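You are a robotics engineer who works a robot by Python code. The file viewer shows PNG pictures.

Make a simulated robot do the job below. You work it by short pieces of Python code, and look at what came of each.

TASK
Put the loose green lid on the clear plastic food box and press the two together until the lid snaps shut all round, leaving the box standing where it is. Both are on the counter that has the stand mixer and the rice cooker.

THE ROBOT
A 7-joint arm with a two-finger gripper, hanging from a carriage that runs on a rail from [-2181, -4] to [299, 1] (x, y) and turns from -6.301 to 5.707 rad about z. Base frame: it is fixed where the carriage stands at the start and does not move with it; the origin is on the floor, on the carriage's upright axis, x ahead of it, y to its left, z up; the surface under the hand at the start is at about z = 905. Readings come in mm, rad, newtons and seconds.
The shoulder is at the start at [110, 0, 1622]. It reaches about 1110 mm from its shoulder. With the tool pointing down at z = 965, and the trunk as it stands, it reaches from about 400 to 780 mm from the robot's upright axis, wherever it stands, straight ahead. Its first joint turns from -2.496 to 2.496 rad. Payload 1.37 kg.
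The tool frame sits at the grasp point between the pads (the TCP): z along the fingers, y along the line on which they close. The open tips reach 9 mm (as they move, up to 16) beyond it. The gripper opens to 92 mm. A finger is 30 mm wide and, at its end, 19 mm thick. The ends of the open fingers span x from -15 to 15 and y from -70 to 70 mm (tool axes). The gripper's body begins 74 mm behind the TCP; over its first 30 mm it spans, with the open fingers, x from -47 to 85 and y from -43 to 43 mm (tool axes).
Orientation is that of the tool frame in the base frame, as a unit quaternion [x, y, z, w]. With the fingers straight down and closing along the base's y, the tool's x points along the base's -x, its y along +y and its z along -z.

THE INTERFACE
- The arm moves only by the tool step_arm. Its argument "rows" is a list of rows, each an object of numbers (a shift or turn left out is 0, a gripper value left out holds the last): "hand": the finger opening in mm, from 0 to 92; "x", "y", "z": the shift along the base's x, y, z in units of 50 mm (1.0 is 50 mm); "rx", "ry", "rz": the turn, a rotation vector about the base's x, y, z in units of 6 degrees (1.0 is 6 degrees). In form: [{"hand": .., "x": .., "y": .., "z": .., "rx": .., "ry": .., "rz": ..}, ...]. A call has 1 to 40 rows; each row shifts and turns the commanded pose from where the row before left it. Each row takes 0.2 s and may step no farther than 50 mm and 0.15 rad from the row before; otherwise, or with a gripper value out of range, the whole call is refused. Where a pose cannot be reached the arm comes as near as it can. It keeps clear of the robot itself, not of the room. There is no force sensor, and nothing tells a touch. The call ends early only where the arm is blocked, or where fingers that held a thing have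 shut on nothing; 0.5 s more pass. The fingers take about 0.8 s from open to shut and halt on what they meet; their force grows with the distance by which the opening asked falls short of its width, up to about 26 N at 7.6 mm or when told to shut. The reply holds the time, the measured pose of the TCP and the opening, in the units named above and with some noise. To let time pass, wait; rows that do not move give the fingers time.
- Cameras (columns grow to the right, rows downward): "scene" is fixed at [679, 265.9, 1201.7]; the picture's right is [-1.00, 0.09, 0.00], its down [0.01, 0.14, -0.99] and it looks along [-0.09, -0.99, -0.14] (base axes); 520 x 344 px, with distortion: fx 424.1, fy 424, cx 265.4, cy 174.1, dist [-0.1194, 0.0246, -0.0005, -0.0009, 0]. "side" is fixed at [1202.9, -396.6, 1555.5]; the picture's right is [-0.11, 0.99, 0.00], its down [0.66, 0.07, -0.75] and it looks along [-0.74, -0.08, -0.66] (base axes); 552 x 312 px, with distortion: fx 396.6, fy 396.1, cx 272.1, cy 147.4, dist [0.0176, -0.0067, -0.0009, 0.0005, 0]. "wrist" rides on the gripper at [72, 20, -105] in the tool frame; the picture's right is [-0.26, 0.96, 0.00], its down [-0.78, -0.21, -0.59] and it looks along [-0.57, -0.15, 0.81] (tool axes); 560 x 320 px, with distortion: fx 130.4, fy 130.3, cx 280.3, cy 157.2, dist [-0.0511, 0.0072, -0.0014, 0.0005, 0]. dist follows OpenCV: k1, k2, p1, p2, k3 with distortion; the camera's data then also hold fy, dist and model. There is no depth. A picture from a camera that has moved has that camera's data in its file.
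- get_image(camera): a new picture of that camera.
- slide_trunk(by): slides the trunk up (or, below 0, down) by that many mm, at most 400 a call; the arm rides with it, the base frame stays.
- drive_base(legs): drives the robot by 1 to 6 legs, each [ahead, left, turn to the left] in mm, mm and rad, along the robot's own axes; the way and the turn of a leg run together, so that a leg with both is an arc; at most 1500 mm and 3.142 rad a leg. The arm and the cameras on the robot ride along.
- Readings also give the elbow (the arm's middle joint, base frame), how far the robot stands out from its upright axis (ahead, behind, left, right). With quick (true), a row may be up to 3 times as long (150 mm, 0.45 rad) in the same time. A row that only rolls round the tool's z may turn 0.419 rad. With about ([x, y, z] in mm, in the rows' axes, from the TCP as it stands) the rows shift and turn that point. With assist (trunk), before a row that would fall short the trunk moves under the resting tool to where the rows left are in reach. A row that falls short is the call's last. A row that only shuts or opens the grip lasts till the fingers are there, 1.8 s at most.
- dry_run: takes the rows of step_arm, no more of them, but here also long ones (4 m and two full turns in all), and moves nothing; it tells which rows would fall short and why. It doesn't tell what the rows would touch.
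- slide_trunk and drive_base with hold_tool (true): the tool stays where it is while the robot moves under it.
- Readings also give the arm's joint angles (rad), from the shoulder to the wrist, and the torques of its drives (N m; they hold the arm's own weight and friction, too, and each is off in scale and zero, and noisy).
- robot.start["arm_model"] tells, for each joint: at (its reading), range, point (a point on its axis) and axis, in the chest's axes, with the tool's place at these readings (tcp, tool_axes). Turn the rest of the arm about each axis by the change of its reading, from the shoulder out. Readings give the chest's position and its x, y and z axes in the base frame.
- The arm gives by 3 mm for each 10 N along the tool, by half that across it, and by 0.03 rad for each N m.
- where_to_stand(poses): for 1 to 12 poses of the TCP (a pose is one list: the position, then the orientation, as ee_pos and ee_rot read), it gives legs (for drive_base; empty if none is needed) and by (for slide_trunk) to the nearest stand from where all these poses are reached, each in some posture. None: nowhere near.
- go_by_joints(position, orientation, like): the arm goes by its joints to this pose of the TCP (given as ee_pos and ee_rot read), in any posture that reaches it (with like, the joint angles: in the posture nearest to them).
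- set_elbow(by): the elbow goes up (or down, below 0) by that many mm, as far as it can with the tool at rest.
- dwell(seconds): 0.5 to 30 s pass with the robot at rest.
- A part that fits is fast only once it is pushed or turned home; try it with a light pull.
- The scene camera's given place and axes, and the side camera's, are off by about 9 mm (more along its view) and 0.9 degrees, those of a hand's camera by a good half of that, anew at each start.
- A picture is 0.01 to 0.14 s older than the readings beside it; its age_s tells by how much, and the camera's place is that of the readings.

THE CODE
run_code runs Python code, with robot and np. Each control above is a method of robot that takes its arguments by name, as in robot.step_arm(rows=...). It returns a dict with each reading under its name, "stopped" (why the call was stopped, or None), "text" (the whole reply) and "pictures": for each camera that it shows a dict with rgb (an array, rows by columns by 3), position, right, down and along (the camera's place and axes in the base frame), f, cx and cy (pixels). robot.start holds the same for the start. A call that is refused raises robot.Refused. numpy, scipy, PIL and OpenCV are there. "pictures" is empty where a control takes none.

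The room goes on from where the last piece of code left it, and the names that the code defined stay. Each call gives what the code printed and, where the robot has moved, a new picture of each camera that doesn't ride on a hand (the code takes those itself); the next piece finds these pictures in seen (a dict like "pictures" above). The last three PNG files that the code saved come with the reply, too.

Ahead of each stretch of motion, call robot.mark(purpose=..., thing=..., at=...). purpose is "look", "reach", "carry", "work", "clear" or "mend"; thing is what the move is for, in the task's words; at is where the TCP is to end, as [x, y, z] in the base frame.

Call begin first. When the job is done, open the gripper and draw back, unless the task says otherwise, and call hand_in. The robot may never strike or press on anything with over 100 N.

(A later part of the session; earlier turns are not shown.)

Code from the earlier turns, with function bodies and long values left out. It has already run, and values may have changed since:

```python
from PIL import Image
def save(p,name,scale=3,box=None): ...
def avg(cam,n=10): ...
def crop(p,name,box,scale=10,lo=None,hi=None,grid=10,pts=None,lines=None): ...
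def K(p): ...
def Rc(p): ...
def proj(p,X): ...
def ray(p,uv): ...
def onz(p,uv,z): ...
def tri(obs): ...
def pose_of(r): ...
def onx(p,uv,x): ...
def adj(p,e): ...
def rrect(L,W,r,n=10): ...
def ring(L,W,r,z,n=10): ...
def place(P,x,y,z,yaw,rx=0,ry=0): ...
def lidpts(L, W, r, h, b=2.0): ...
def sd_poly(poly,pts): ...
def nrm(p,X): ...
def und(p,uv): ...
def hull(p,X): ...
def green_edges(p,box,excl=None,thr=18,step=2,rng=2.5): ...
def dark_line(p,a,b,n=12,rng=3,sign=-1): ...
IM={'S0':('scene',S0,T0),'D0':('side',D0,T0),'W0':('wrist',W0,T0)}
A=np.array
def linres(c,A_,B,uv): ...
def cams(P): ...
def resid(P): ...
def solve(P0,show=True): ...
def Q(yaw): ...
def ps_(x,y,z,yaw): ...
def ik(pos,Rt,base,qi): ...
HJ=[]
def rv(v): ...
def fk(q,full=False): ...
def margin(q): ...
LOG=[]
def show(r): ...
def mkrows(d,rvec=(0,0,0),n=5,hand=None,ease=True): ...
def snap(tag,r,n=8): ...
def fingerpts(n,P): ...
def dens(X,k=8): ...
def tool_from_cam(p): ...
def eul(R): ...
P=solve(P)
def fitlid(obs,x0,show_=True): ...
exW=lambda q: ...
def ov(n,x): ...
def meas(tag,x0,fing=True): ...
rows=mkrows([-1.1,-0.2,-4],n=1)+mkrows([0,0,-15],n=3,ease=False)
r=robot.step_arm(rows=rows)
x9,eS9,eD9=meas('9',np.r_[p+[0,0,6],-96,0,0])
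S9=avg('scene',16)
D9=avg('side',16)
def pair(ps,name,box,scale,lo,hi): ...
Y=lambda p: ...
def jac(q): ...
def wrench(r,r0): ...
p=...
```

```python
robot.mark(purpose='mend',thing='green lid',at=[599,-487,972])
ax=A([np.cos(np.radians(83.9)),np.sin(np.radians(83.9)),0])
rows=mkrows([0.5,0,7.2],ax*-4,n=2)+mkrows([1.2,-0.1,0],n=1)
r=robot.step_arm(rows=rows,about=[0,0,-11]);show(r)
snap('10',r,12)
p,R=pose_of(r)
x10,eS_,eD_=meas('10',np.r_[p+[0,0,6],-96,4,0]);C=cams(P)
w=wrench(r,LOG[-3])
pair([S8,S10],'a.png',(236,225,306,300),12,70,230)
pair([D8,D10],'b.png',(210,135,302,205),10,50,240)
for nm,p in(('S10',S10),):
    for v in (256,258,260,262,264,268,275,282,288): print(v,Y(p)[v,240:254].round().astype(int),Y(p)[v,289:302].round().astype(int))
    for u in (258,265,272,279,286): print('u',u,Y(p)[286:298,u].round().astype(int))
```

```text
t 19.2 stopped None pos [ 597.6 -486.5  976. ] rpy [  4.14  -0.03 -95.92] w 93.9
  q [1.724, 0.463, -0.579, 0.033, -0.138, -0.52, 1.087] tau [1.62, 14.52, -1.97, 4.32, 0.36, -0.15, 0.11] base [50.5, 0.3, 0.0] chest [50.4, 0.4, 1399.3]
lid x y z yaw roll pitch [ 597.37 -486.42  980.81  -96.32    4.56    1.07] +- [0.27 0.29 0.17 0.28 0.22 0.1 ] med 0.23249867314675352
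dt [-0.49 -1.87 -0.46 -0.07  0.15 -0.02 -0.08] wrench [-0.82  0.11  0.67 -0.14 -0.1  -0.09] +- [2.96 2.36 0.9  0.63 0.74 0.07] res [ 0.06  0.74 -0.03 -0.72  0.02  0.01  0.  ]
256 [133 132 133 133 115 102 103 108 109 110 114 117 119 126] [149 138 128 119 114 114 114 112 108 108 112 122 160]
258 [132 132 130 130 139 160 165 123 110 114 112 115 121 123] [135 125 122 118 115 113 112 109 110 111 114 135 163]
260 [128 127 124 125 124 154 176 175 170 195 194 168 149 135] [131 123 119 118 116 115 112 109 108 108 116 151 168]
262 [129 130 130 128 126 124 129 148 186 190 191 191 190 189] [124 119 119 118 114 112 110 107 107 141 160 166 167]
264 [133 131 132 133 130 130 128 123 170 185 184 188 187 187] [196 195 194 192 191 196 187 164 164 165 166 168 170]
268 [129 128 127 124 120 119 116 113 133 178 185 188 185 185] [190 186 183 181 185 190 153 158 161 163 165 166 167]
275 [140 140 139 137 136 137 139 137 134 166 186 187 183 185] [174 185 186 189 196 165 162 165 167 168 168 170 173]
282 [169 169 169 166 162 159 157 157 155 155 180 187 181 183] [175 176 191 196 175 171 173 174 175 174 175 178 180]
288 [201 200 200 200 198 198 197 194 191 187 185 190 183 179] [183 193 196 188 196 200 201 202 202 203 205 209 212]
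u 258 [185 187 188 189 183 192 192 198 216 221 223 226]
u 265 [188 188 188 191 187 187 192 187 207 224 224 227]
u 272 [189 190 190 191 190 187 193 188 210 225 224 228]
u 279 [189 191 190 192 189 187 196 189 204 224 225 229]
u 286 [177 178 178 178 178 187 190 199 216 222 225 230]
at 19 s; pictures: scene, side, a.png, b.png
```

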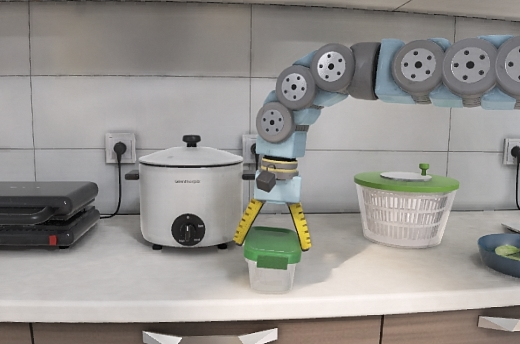

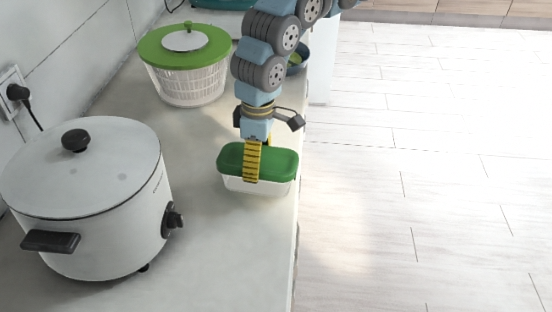

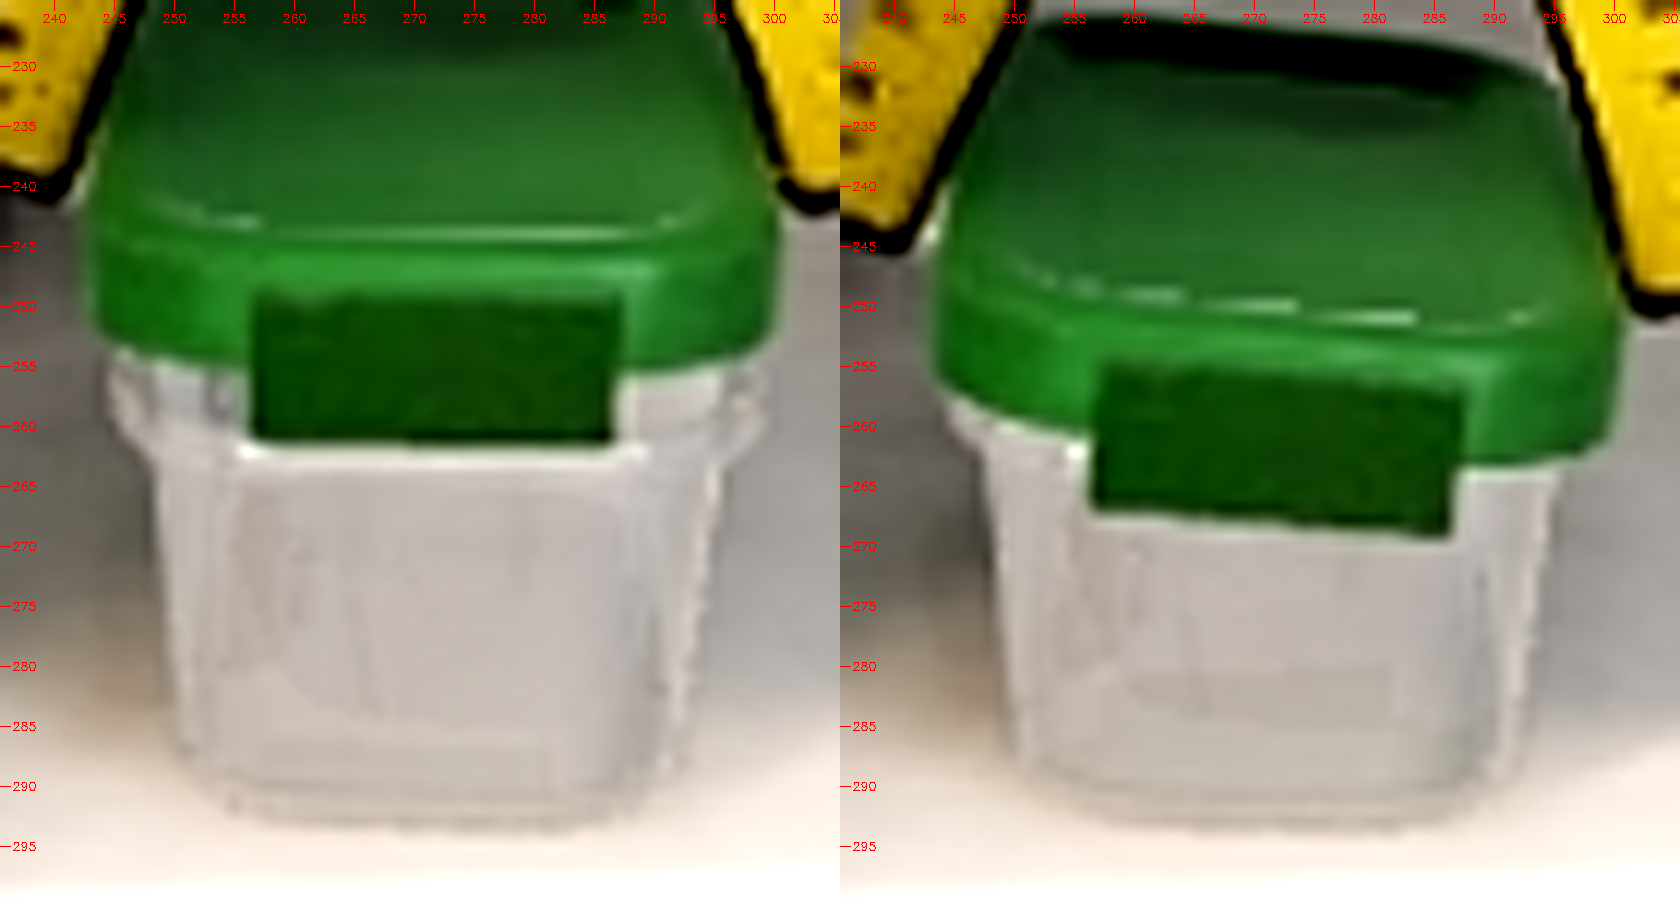

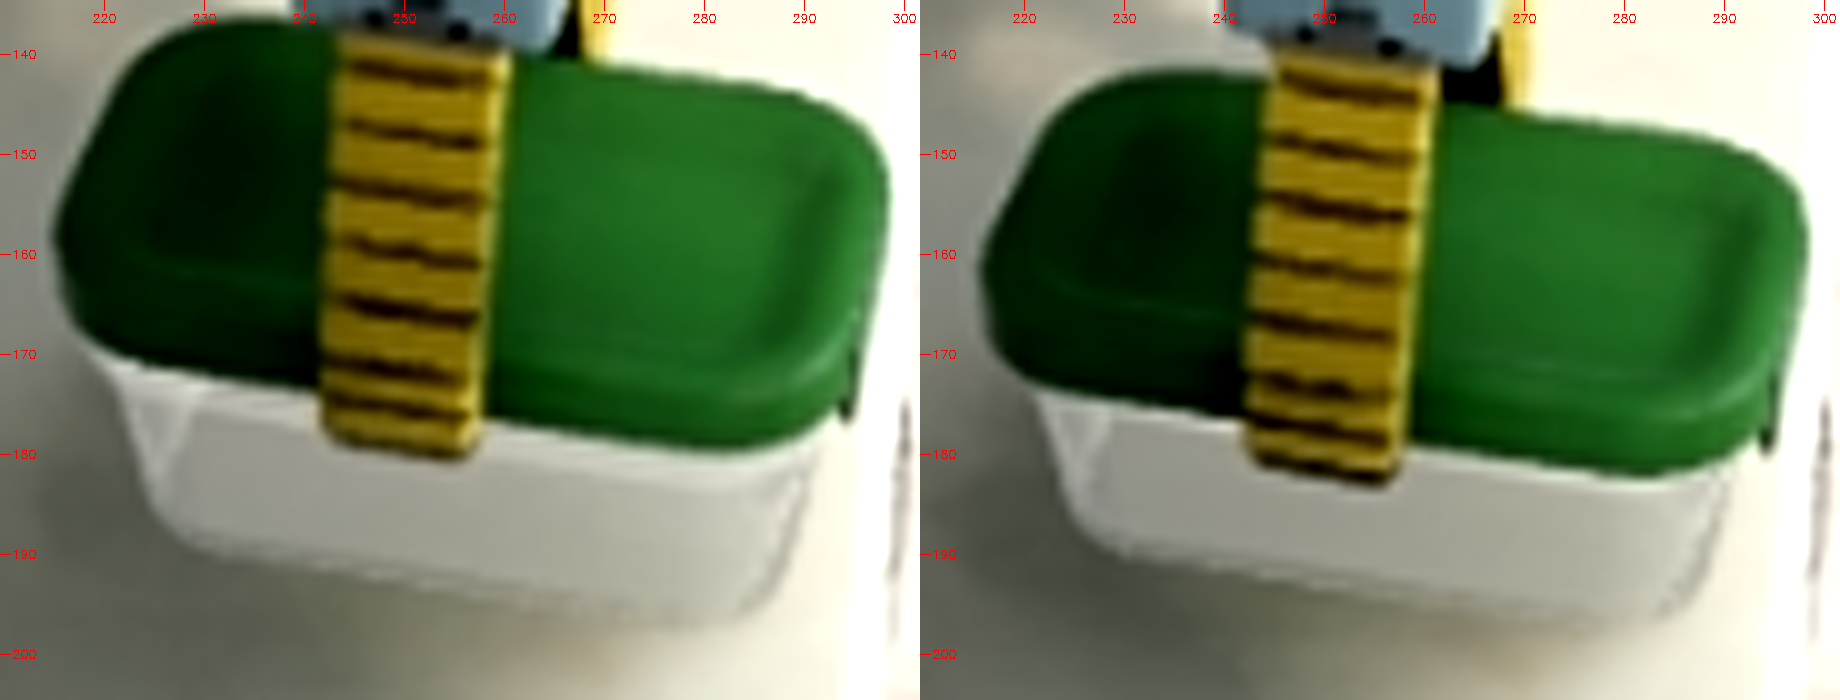

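```python
robot.mark(purpose='carry',thing='green lid',at=[599,-487,971])
ay=A([ax[1],-ax[0],0])   # across the box, toward +x
rows=mkrows(ay*1.4,n=1)+mkrows([0,0,0],ax*4.2+ay*-0.9,n=3)
r=robot.step_arm(rows=rows,about=[float(v) for v in -46*ay+[0,0,-13]]);show(r)
snap('11',r,12)
p,R=pose_of(r)
x11,eS_,eD_=meas('11',np.r_[p+[0,0,6],-96,0,0]);C=cams(P)
R8=LOG[-4];w=wrench(r,R8)
pair([S10,S11],'a.png',(236,225,306,300),12,70,230)
pair([D10,D11],'b.png',(210,135,302,205),10,50,240)
def prof(p):
    for v in (264,268,275,282,288): print(v,Y(p)[v,240:254].round().astype(int),Y(p)[v,289:302].round().astype(int))
    for u in (258,265,272,279,286): print('u',u,Y(p)[286:298,u].round().astype(int))
prof(S11)
```

```text
t 20.4 stopped None pos [ 600.1 -486.3  972.5] rpy [ -0.28  -0.83 -95.84] w 93.9
  q [1.609, 0.475, -0.525, 0.026, -0.141, -0.534, 1.098] tau [1.51, 16.4, -2.14, 3.94, 0.32, 0.02, 0.13] base [50.5, 0.3, 0.0] chest [50.5, 0.3, 1399.3]
lid x y z yaw roll pitch [ 599.92 -487.17  978.37  -95.92    0.24    0.27] +- [0.24 0.28 0.16 0.26 0.22 0.1 ] med 0.20147983799203512
dt [-0.6   0.01 -0.63 -0.45  0.11  0.15 -0.06] wrench [-1.25  0.24  0.27 -0.09 -0.24 -0.06] +- [3.1  2.41 0.93 0.65 0.79 0.06] res [ 0.05 -0.4  -0.03  0.41 -0.01 -0.01  0.  ]
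264 [130 131 125 122 118 115 108 168 183 188 190 190 190 191] [142 140 155 172 188 190 167 167 165 166 167 168 169]
268 [127 125 123 117 114 111 107 131 176 185 186 185 184 182] [186 182 181 185 192 160 156 160 162 163 166 168 168]
275 [137 137 136 136 135 135 134 126 163 184 186 183 183 182] [184 186 189 193 168 161 166 167 168 169 171 172 172]
282 [168 167 166 160 156 153 152 151 148 182 186 179 181 185] [173 189 188 166 167 170 173 174 176 177 176 179 180]
288 [199 198 196 196 193 190 189 188 185 182 190 184 179 183] [190 194 185 194 199 198 200 201 202 203 206 210 215]
u 258 [186 187 188 190 180 191 192 197 215 221 223 227]
u 265 [187 188 188 190 185 189 192 186 212 223 224 227]
u 272 [189 189 189 190 187 186 192 187 210 223 225 228]
u 279 [190 190 190 192 189 187 194 191 207 223 225 229]
u 286 [169 172 172 173 181 188 189 205 217 222 225 230]
at 20 s; pictures: scene, side, a.png, b.png
```

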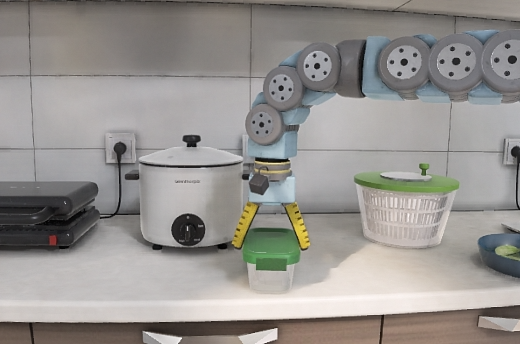

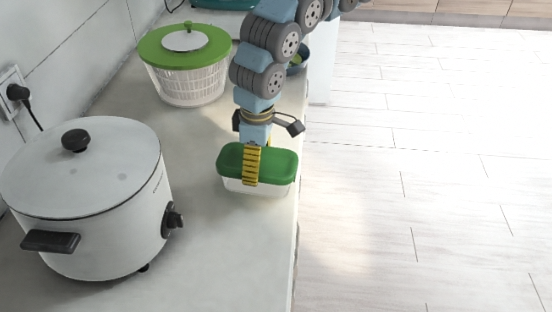

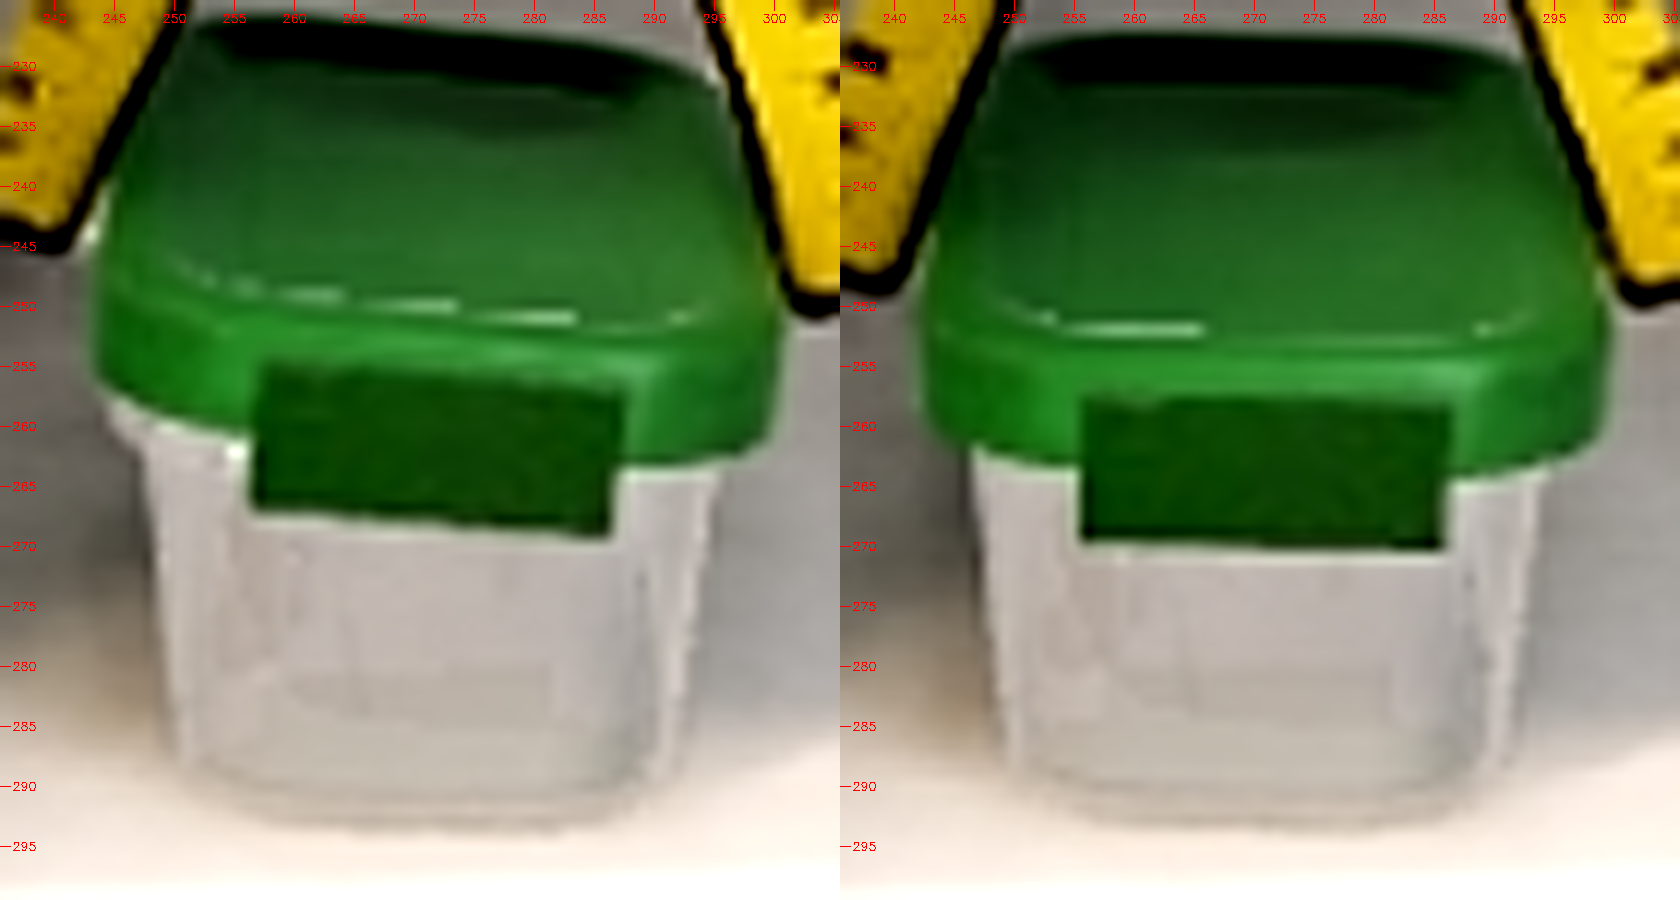

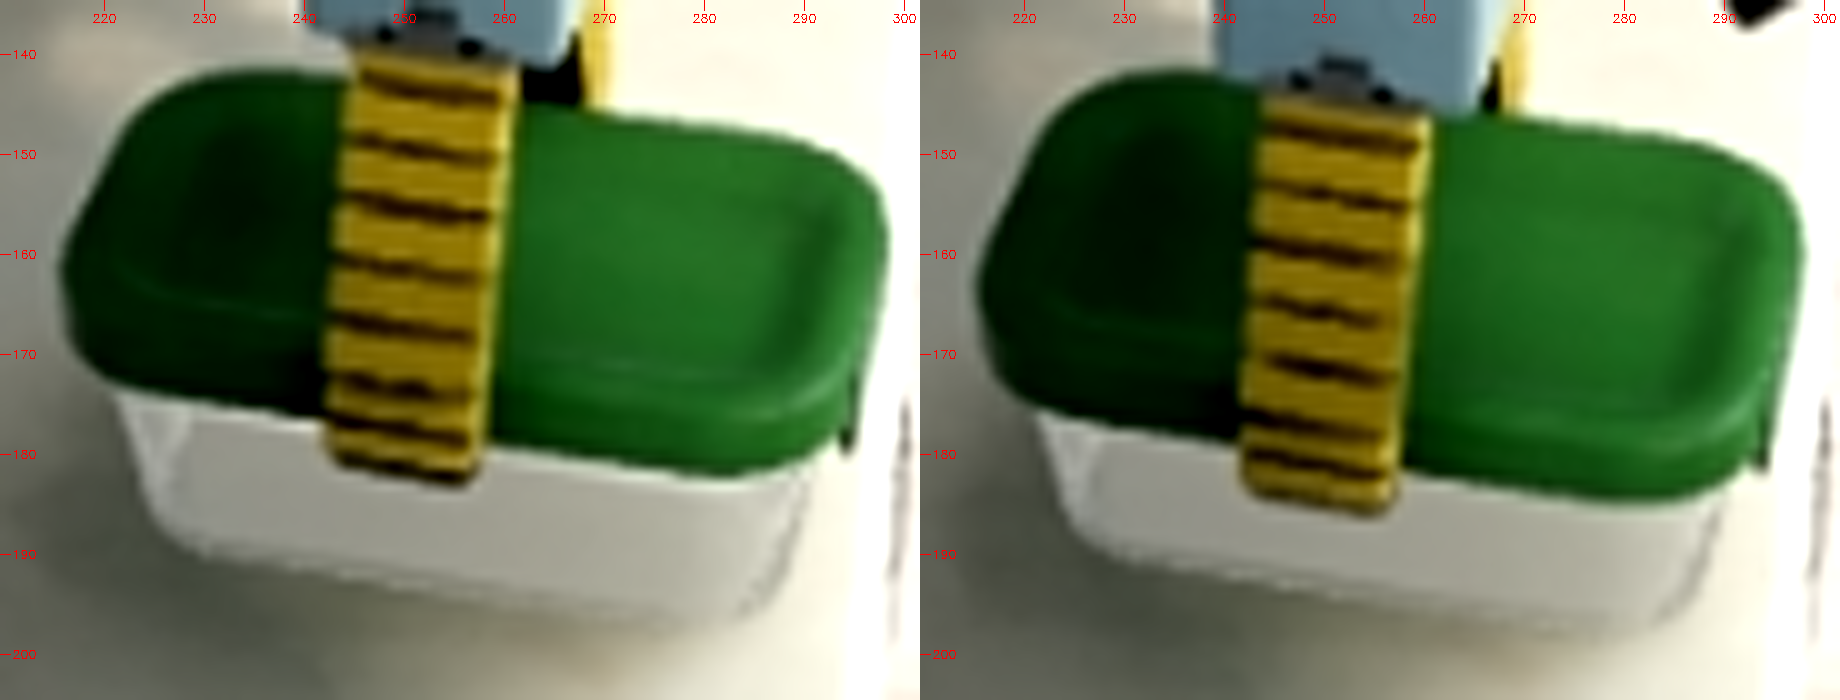

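```python
robot.mark(purpose='work',thing='green lid',at=[600,-487,962])
R11=LOG[-1];zc=972.5
r=robot.step_arm(rows=mkrows([-0.3,0,-10],n=3,ease=False));show(r);zc-=10
snap('12',r,8)
p,R=pose_of(r);print('give',p[2]-zc)
x12,eS_,eD_=meas('12',np.r_[p+[0,0,6],-96,0,0])
w=wrench(r,R11)
pair([S11,S12],'a.png',(236,225,306,300),12,70,230)
pair([D11,D12],'b.png',(210,135,302,205),10,50,240)
prof(S12)
```

```text
t 21.2 stopped None pos [ 600.3 -488.2  966.6] rpy [ -0.19  -1.06 -95.84] w 95.8
  q [1.604, 0.473, -0.522, 0.023, -0.145, -0.527, 1.098] tau [1.48, 3.81, -0.72, -6.37, 0.34, 0.22, 0.15] base [50.5, 0.3, 0.0] chest [50.8, 0.0, 1399.6]
give 4.100000000000023
lid x y z yaw roll pitch [ 600.74 -487.68  973.22  -95.8     0.26   -0.05] +- [0.23 0.27 0.16 0.25 0.22 0.1 ] med 0.21789657392916062
dt [ -0.03 -12.59   1.42 -10.31   0.02   0.2    0.02] wrench [-0.89  0.82 10.2   0.06  0.2   0.02] +- [3.11 2.42 0.95 0.65 0.79 0.06] res [-0.02  0.57  0.01 -0.6   0.01  0.01  0.  ]
264 [132 132 128 125 114 107 109 113 112 110 114 118 120 123] [118 118 116 114 113 111 107 105 113 143 170 169 169]
268 [124 122 117 117 115 112 107 144 179 186 188 187 187 185] [187 187 187 190 188 158 154 157 160 162 164 166 167]
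275 [133 133 132 131 131 131 129 120 169 185 186 182 180 179] [184 185 188 182 160 158 161 163 165 167 168 169 172]
282 [167 167 165 161 156 152 150 149 147 178 183 180 183 185] [173 191 187 165 164 165 168 168 170 172 174 176 178]
288 [199 197 195 194 192 189 189 187 184 177 186 184 179 182] [189 195 183 187 192 192 194 196 197 201 205 211 217]
u 258 [186 185 187 188 180 190 192 196 215 221 223 226]
u 265 [187 185 187 187 185 187 189 186 212 223 224 225]
u 272 [187 186 187 189 187 186 190 185 209 223 224 228]
u 279 [187 186 187 188 189 188 192 191 207 223 225 229]
u 286 [167 168 169 176 180 188 194 208 218 223 225 231]
at 21 s; pictures: scene, side, a.png, b.png
```

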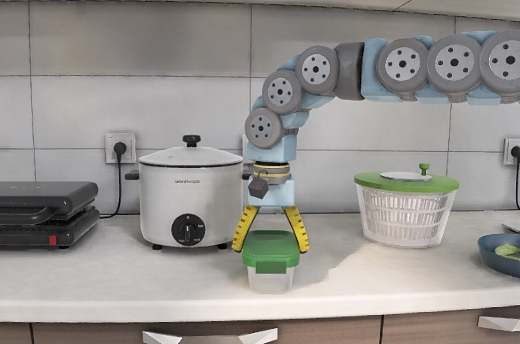

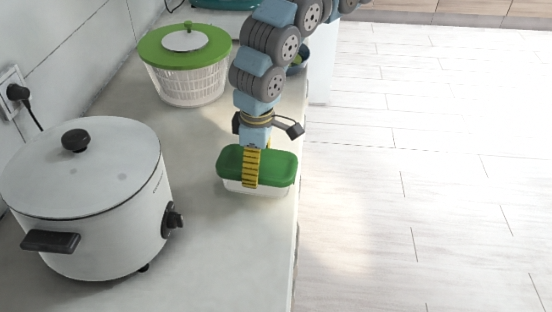

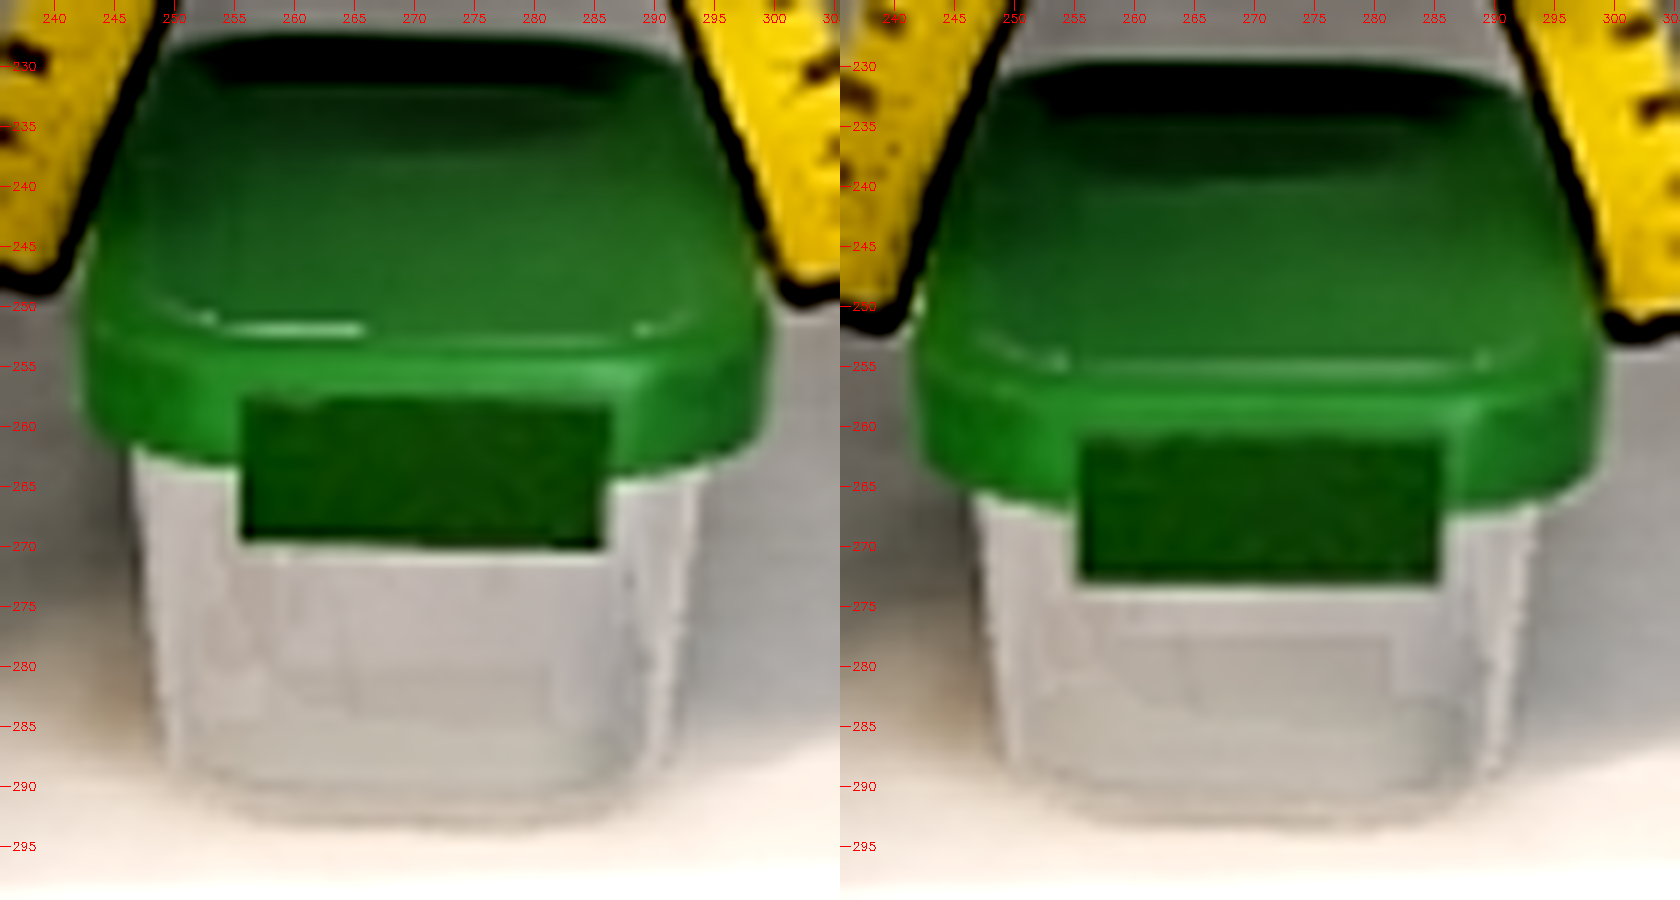

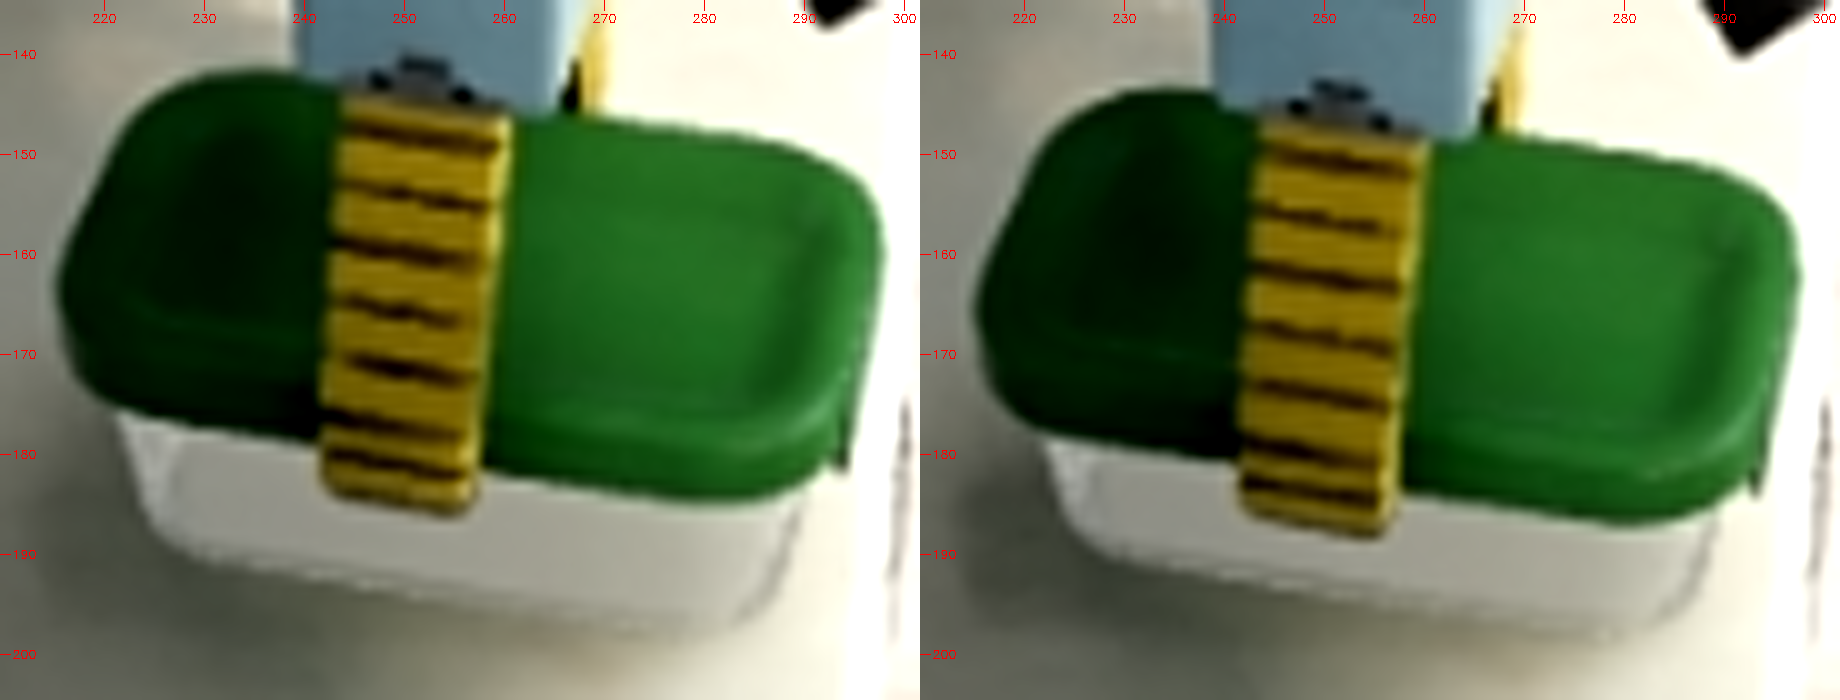

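```python
r=robot.step_arm(rows=mkrows([0,0,-8],n=3,ease=False));show(r);zc-=8
snap('13',r,8)
p,R=pose_of(r);print('give',p[2]-zc)
x13,eS_,eD_=meas('13',x12)
w=wrench(r,R11)
pair([S12,S13],'a.png',(226,215,316,300),9,70,230)
pair([D12,D13],'b.png',(210,135,302,205),10,50,240)
crop(W13,'c.png',(170,30,400,250),4)
```

```text
t 22.0 stopped None pos [ 601.5 -489.   960.5] rpy [  0.06  -1.13 -95.84] w 98.5
  q [1.604, 0.473, -0.52, 0.019, -0.148, -0.52, 1.094] tau [1.92, -1.96, 1.27, -11.23, -0.15, 0.62, 0.26] base [50.5, 0.3, 0.0] chest [50.1, -1.7, 1398.6]
give 6.0
lid x y z yaw roll pitch [ 600.74 -487.56  972.09  -96.15    0.02    0.13] +- [0.26 0.28 0.16 0.28 0.23 0.1 ] med 0.22087004017556383
dt [  0.41 -18.36   3.41 -15.17  -0.47   0.6    0.13] wrench [-1.9   2.71 16.14  0.18  0.03  0.13] +- [3.11 2.43 0.97 0.65 0.79 0.06] res [ 0.    1.15 -0.01 -1.24  0.03  0.02 -0.  ]
at 22 s; pictures: scene, side, a.png, b.png, c.png
```

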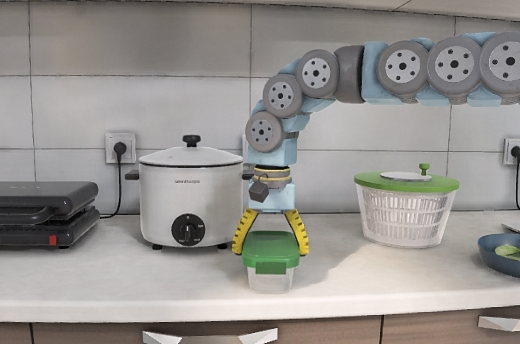

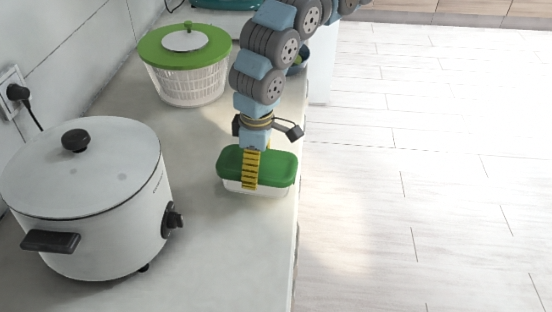

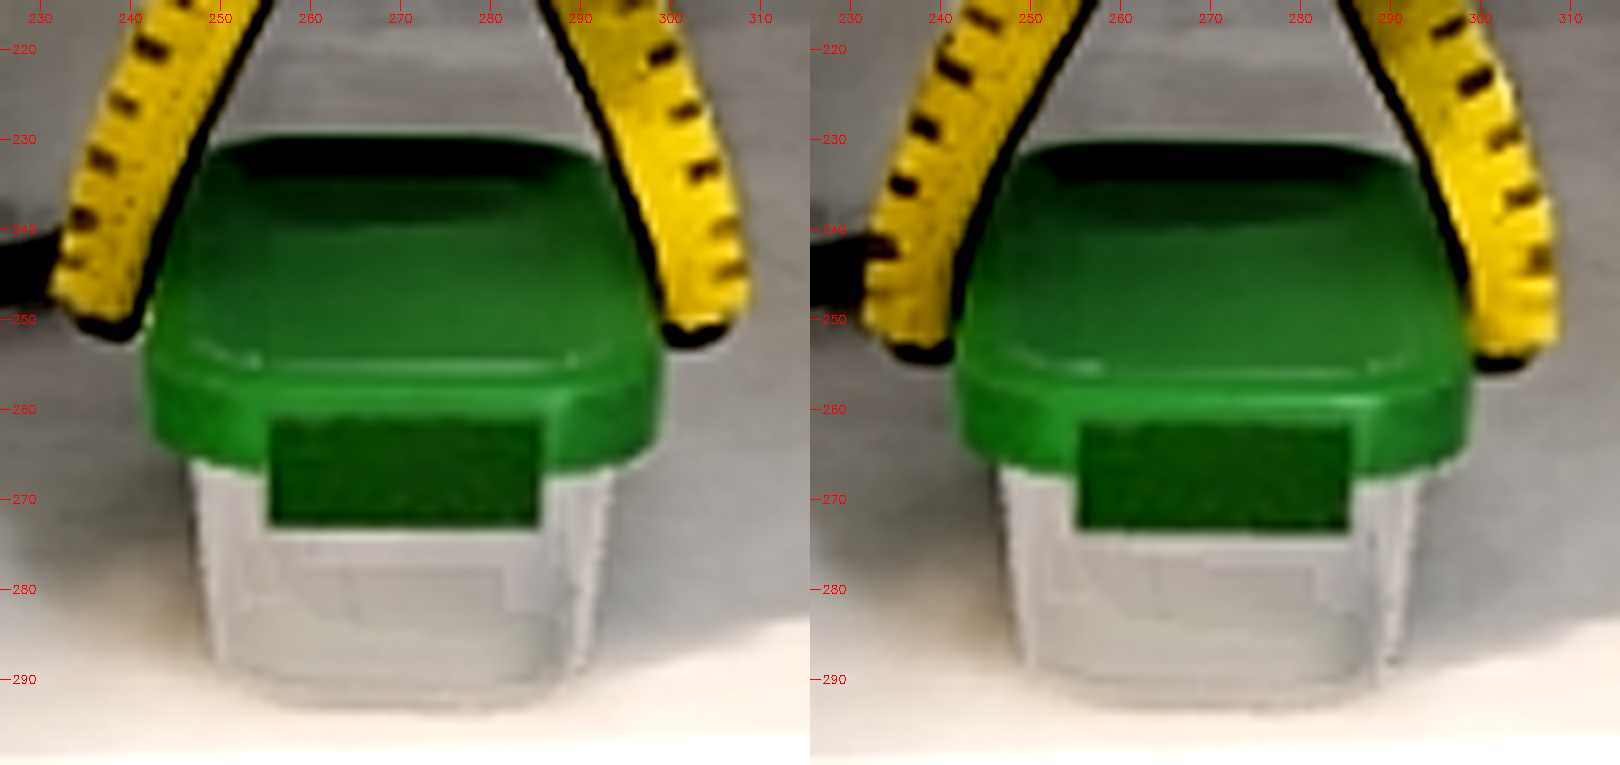

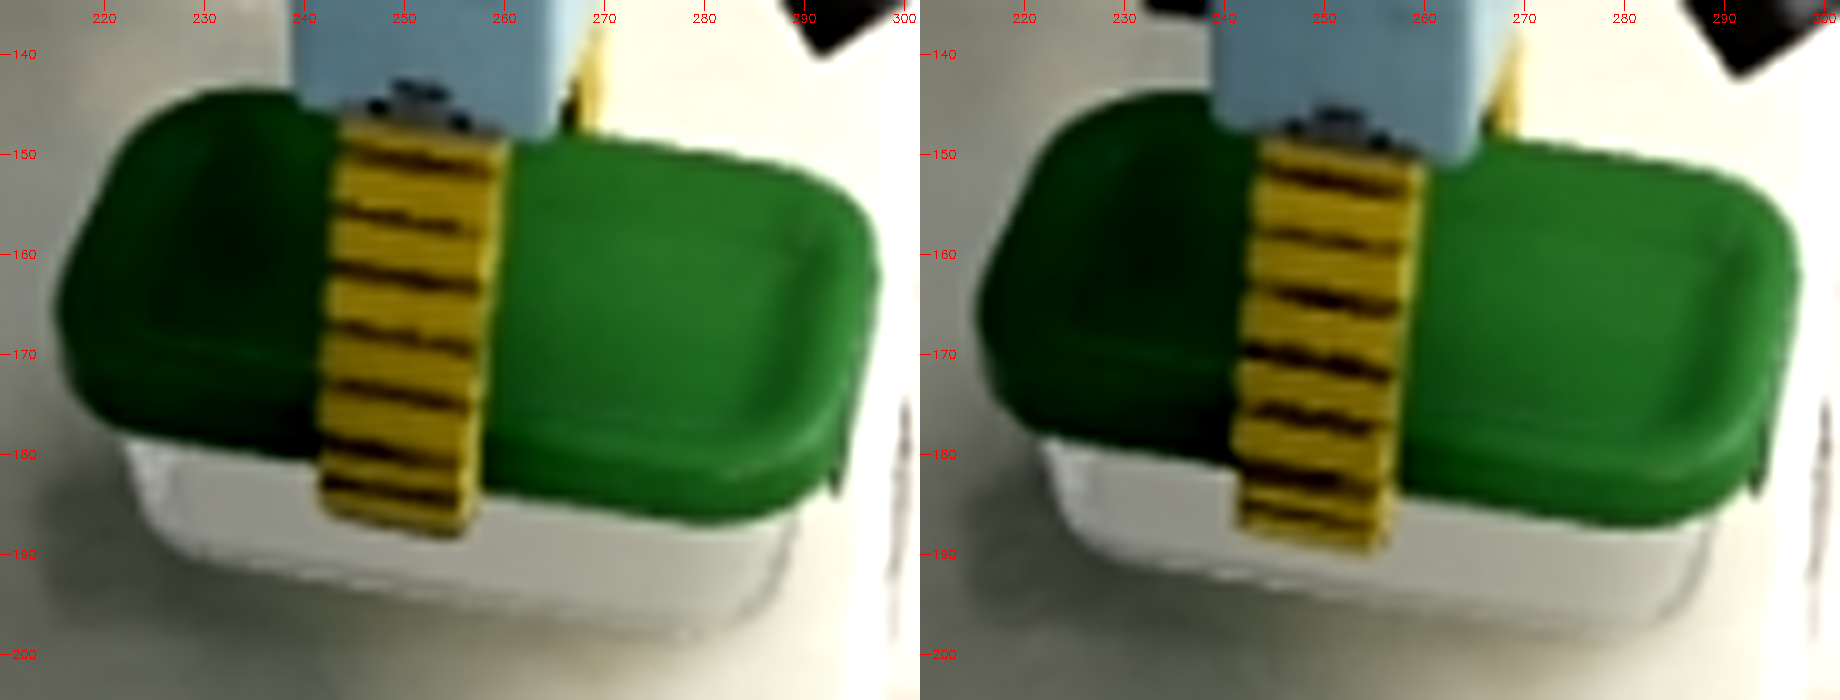

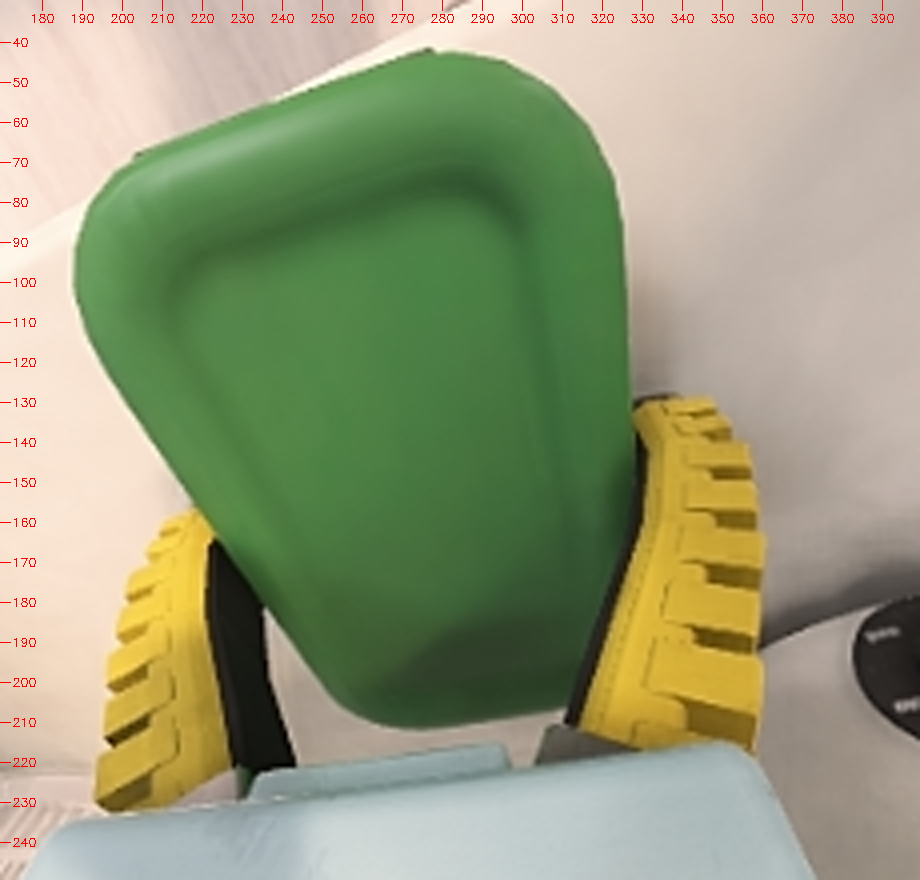

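```python
robot.mark(purpose='clear',thing='green lid',at=[600,-487,1002])
rows=mkrows([0,0,9],n=1)+mkrows([0,0,4],n=1,hand=92)+[{'hand':92}]+mkrows([0,0,9],n=2,ease=False)
r=robot.step_arm(rows=rows);show(r);zc+=22
snap('14',r,8)
p,R=pose_of(r);print('give',p[2]-zc)
x14,eS_,eD_=meas('14',x12)
w=wrench(r,R11)
pair([S13,S14],'a.png',(226,215,316,300),9,70,230)
pair([D13,D14],'b.png',(210,135,302,205),10,50,240)
crop(W14,'c.png',(170,30,400,250),4)
```

```text
t 23.5 stopped None pos [ 598.5 -485.6  977.8] rpy [  0.06  -1.13 -95.84] w 96.4
  q [1.628, 0.476, -0.538, 0.028, -0.141, -0.536, 1.1] tau [1.27, 16.3, -1.28, 4.15, 0.28, 0.01, 0.14] base [50.5, 0.3, 0.0] chest [50.6, -0.1, 1399.9]
give 1.2999999999999545
lid x y z yaw roll pitch [ 599.   -485.83  986.72  -96.13    0.12    0.  ] +- [0.21 0.25 0.15 0.24 0.21 0.09] med 0.24318013187312223
dt [-0.24 -0.1   0.86  0.21 -0.04 -0.01  0.01] wrench [-2.44  2.44  0.57 -0.63 -0.62  0.02] +- [3.08 2.37 0.91 0.64 0.79 0.06] res [ 0.17  0.18 -0.11 -0.24  0.    0.    0.  ]
at 23 s; pictures: scene, side, a.png, b.png, c.png
```

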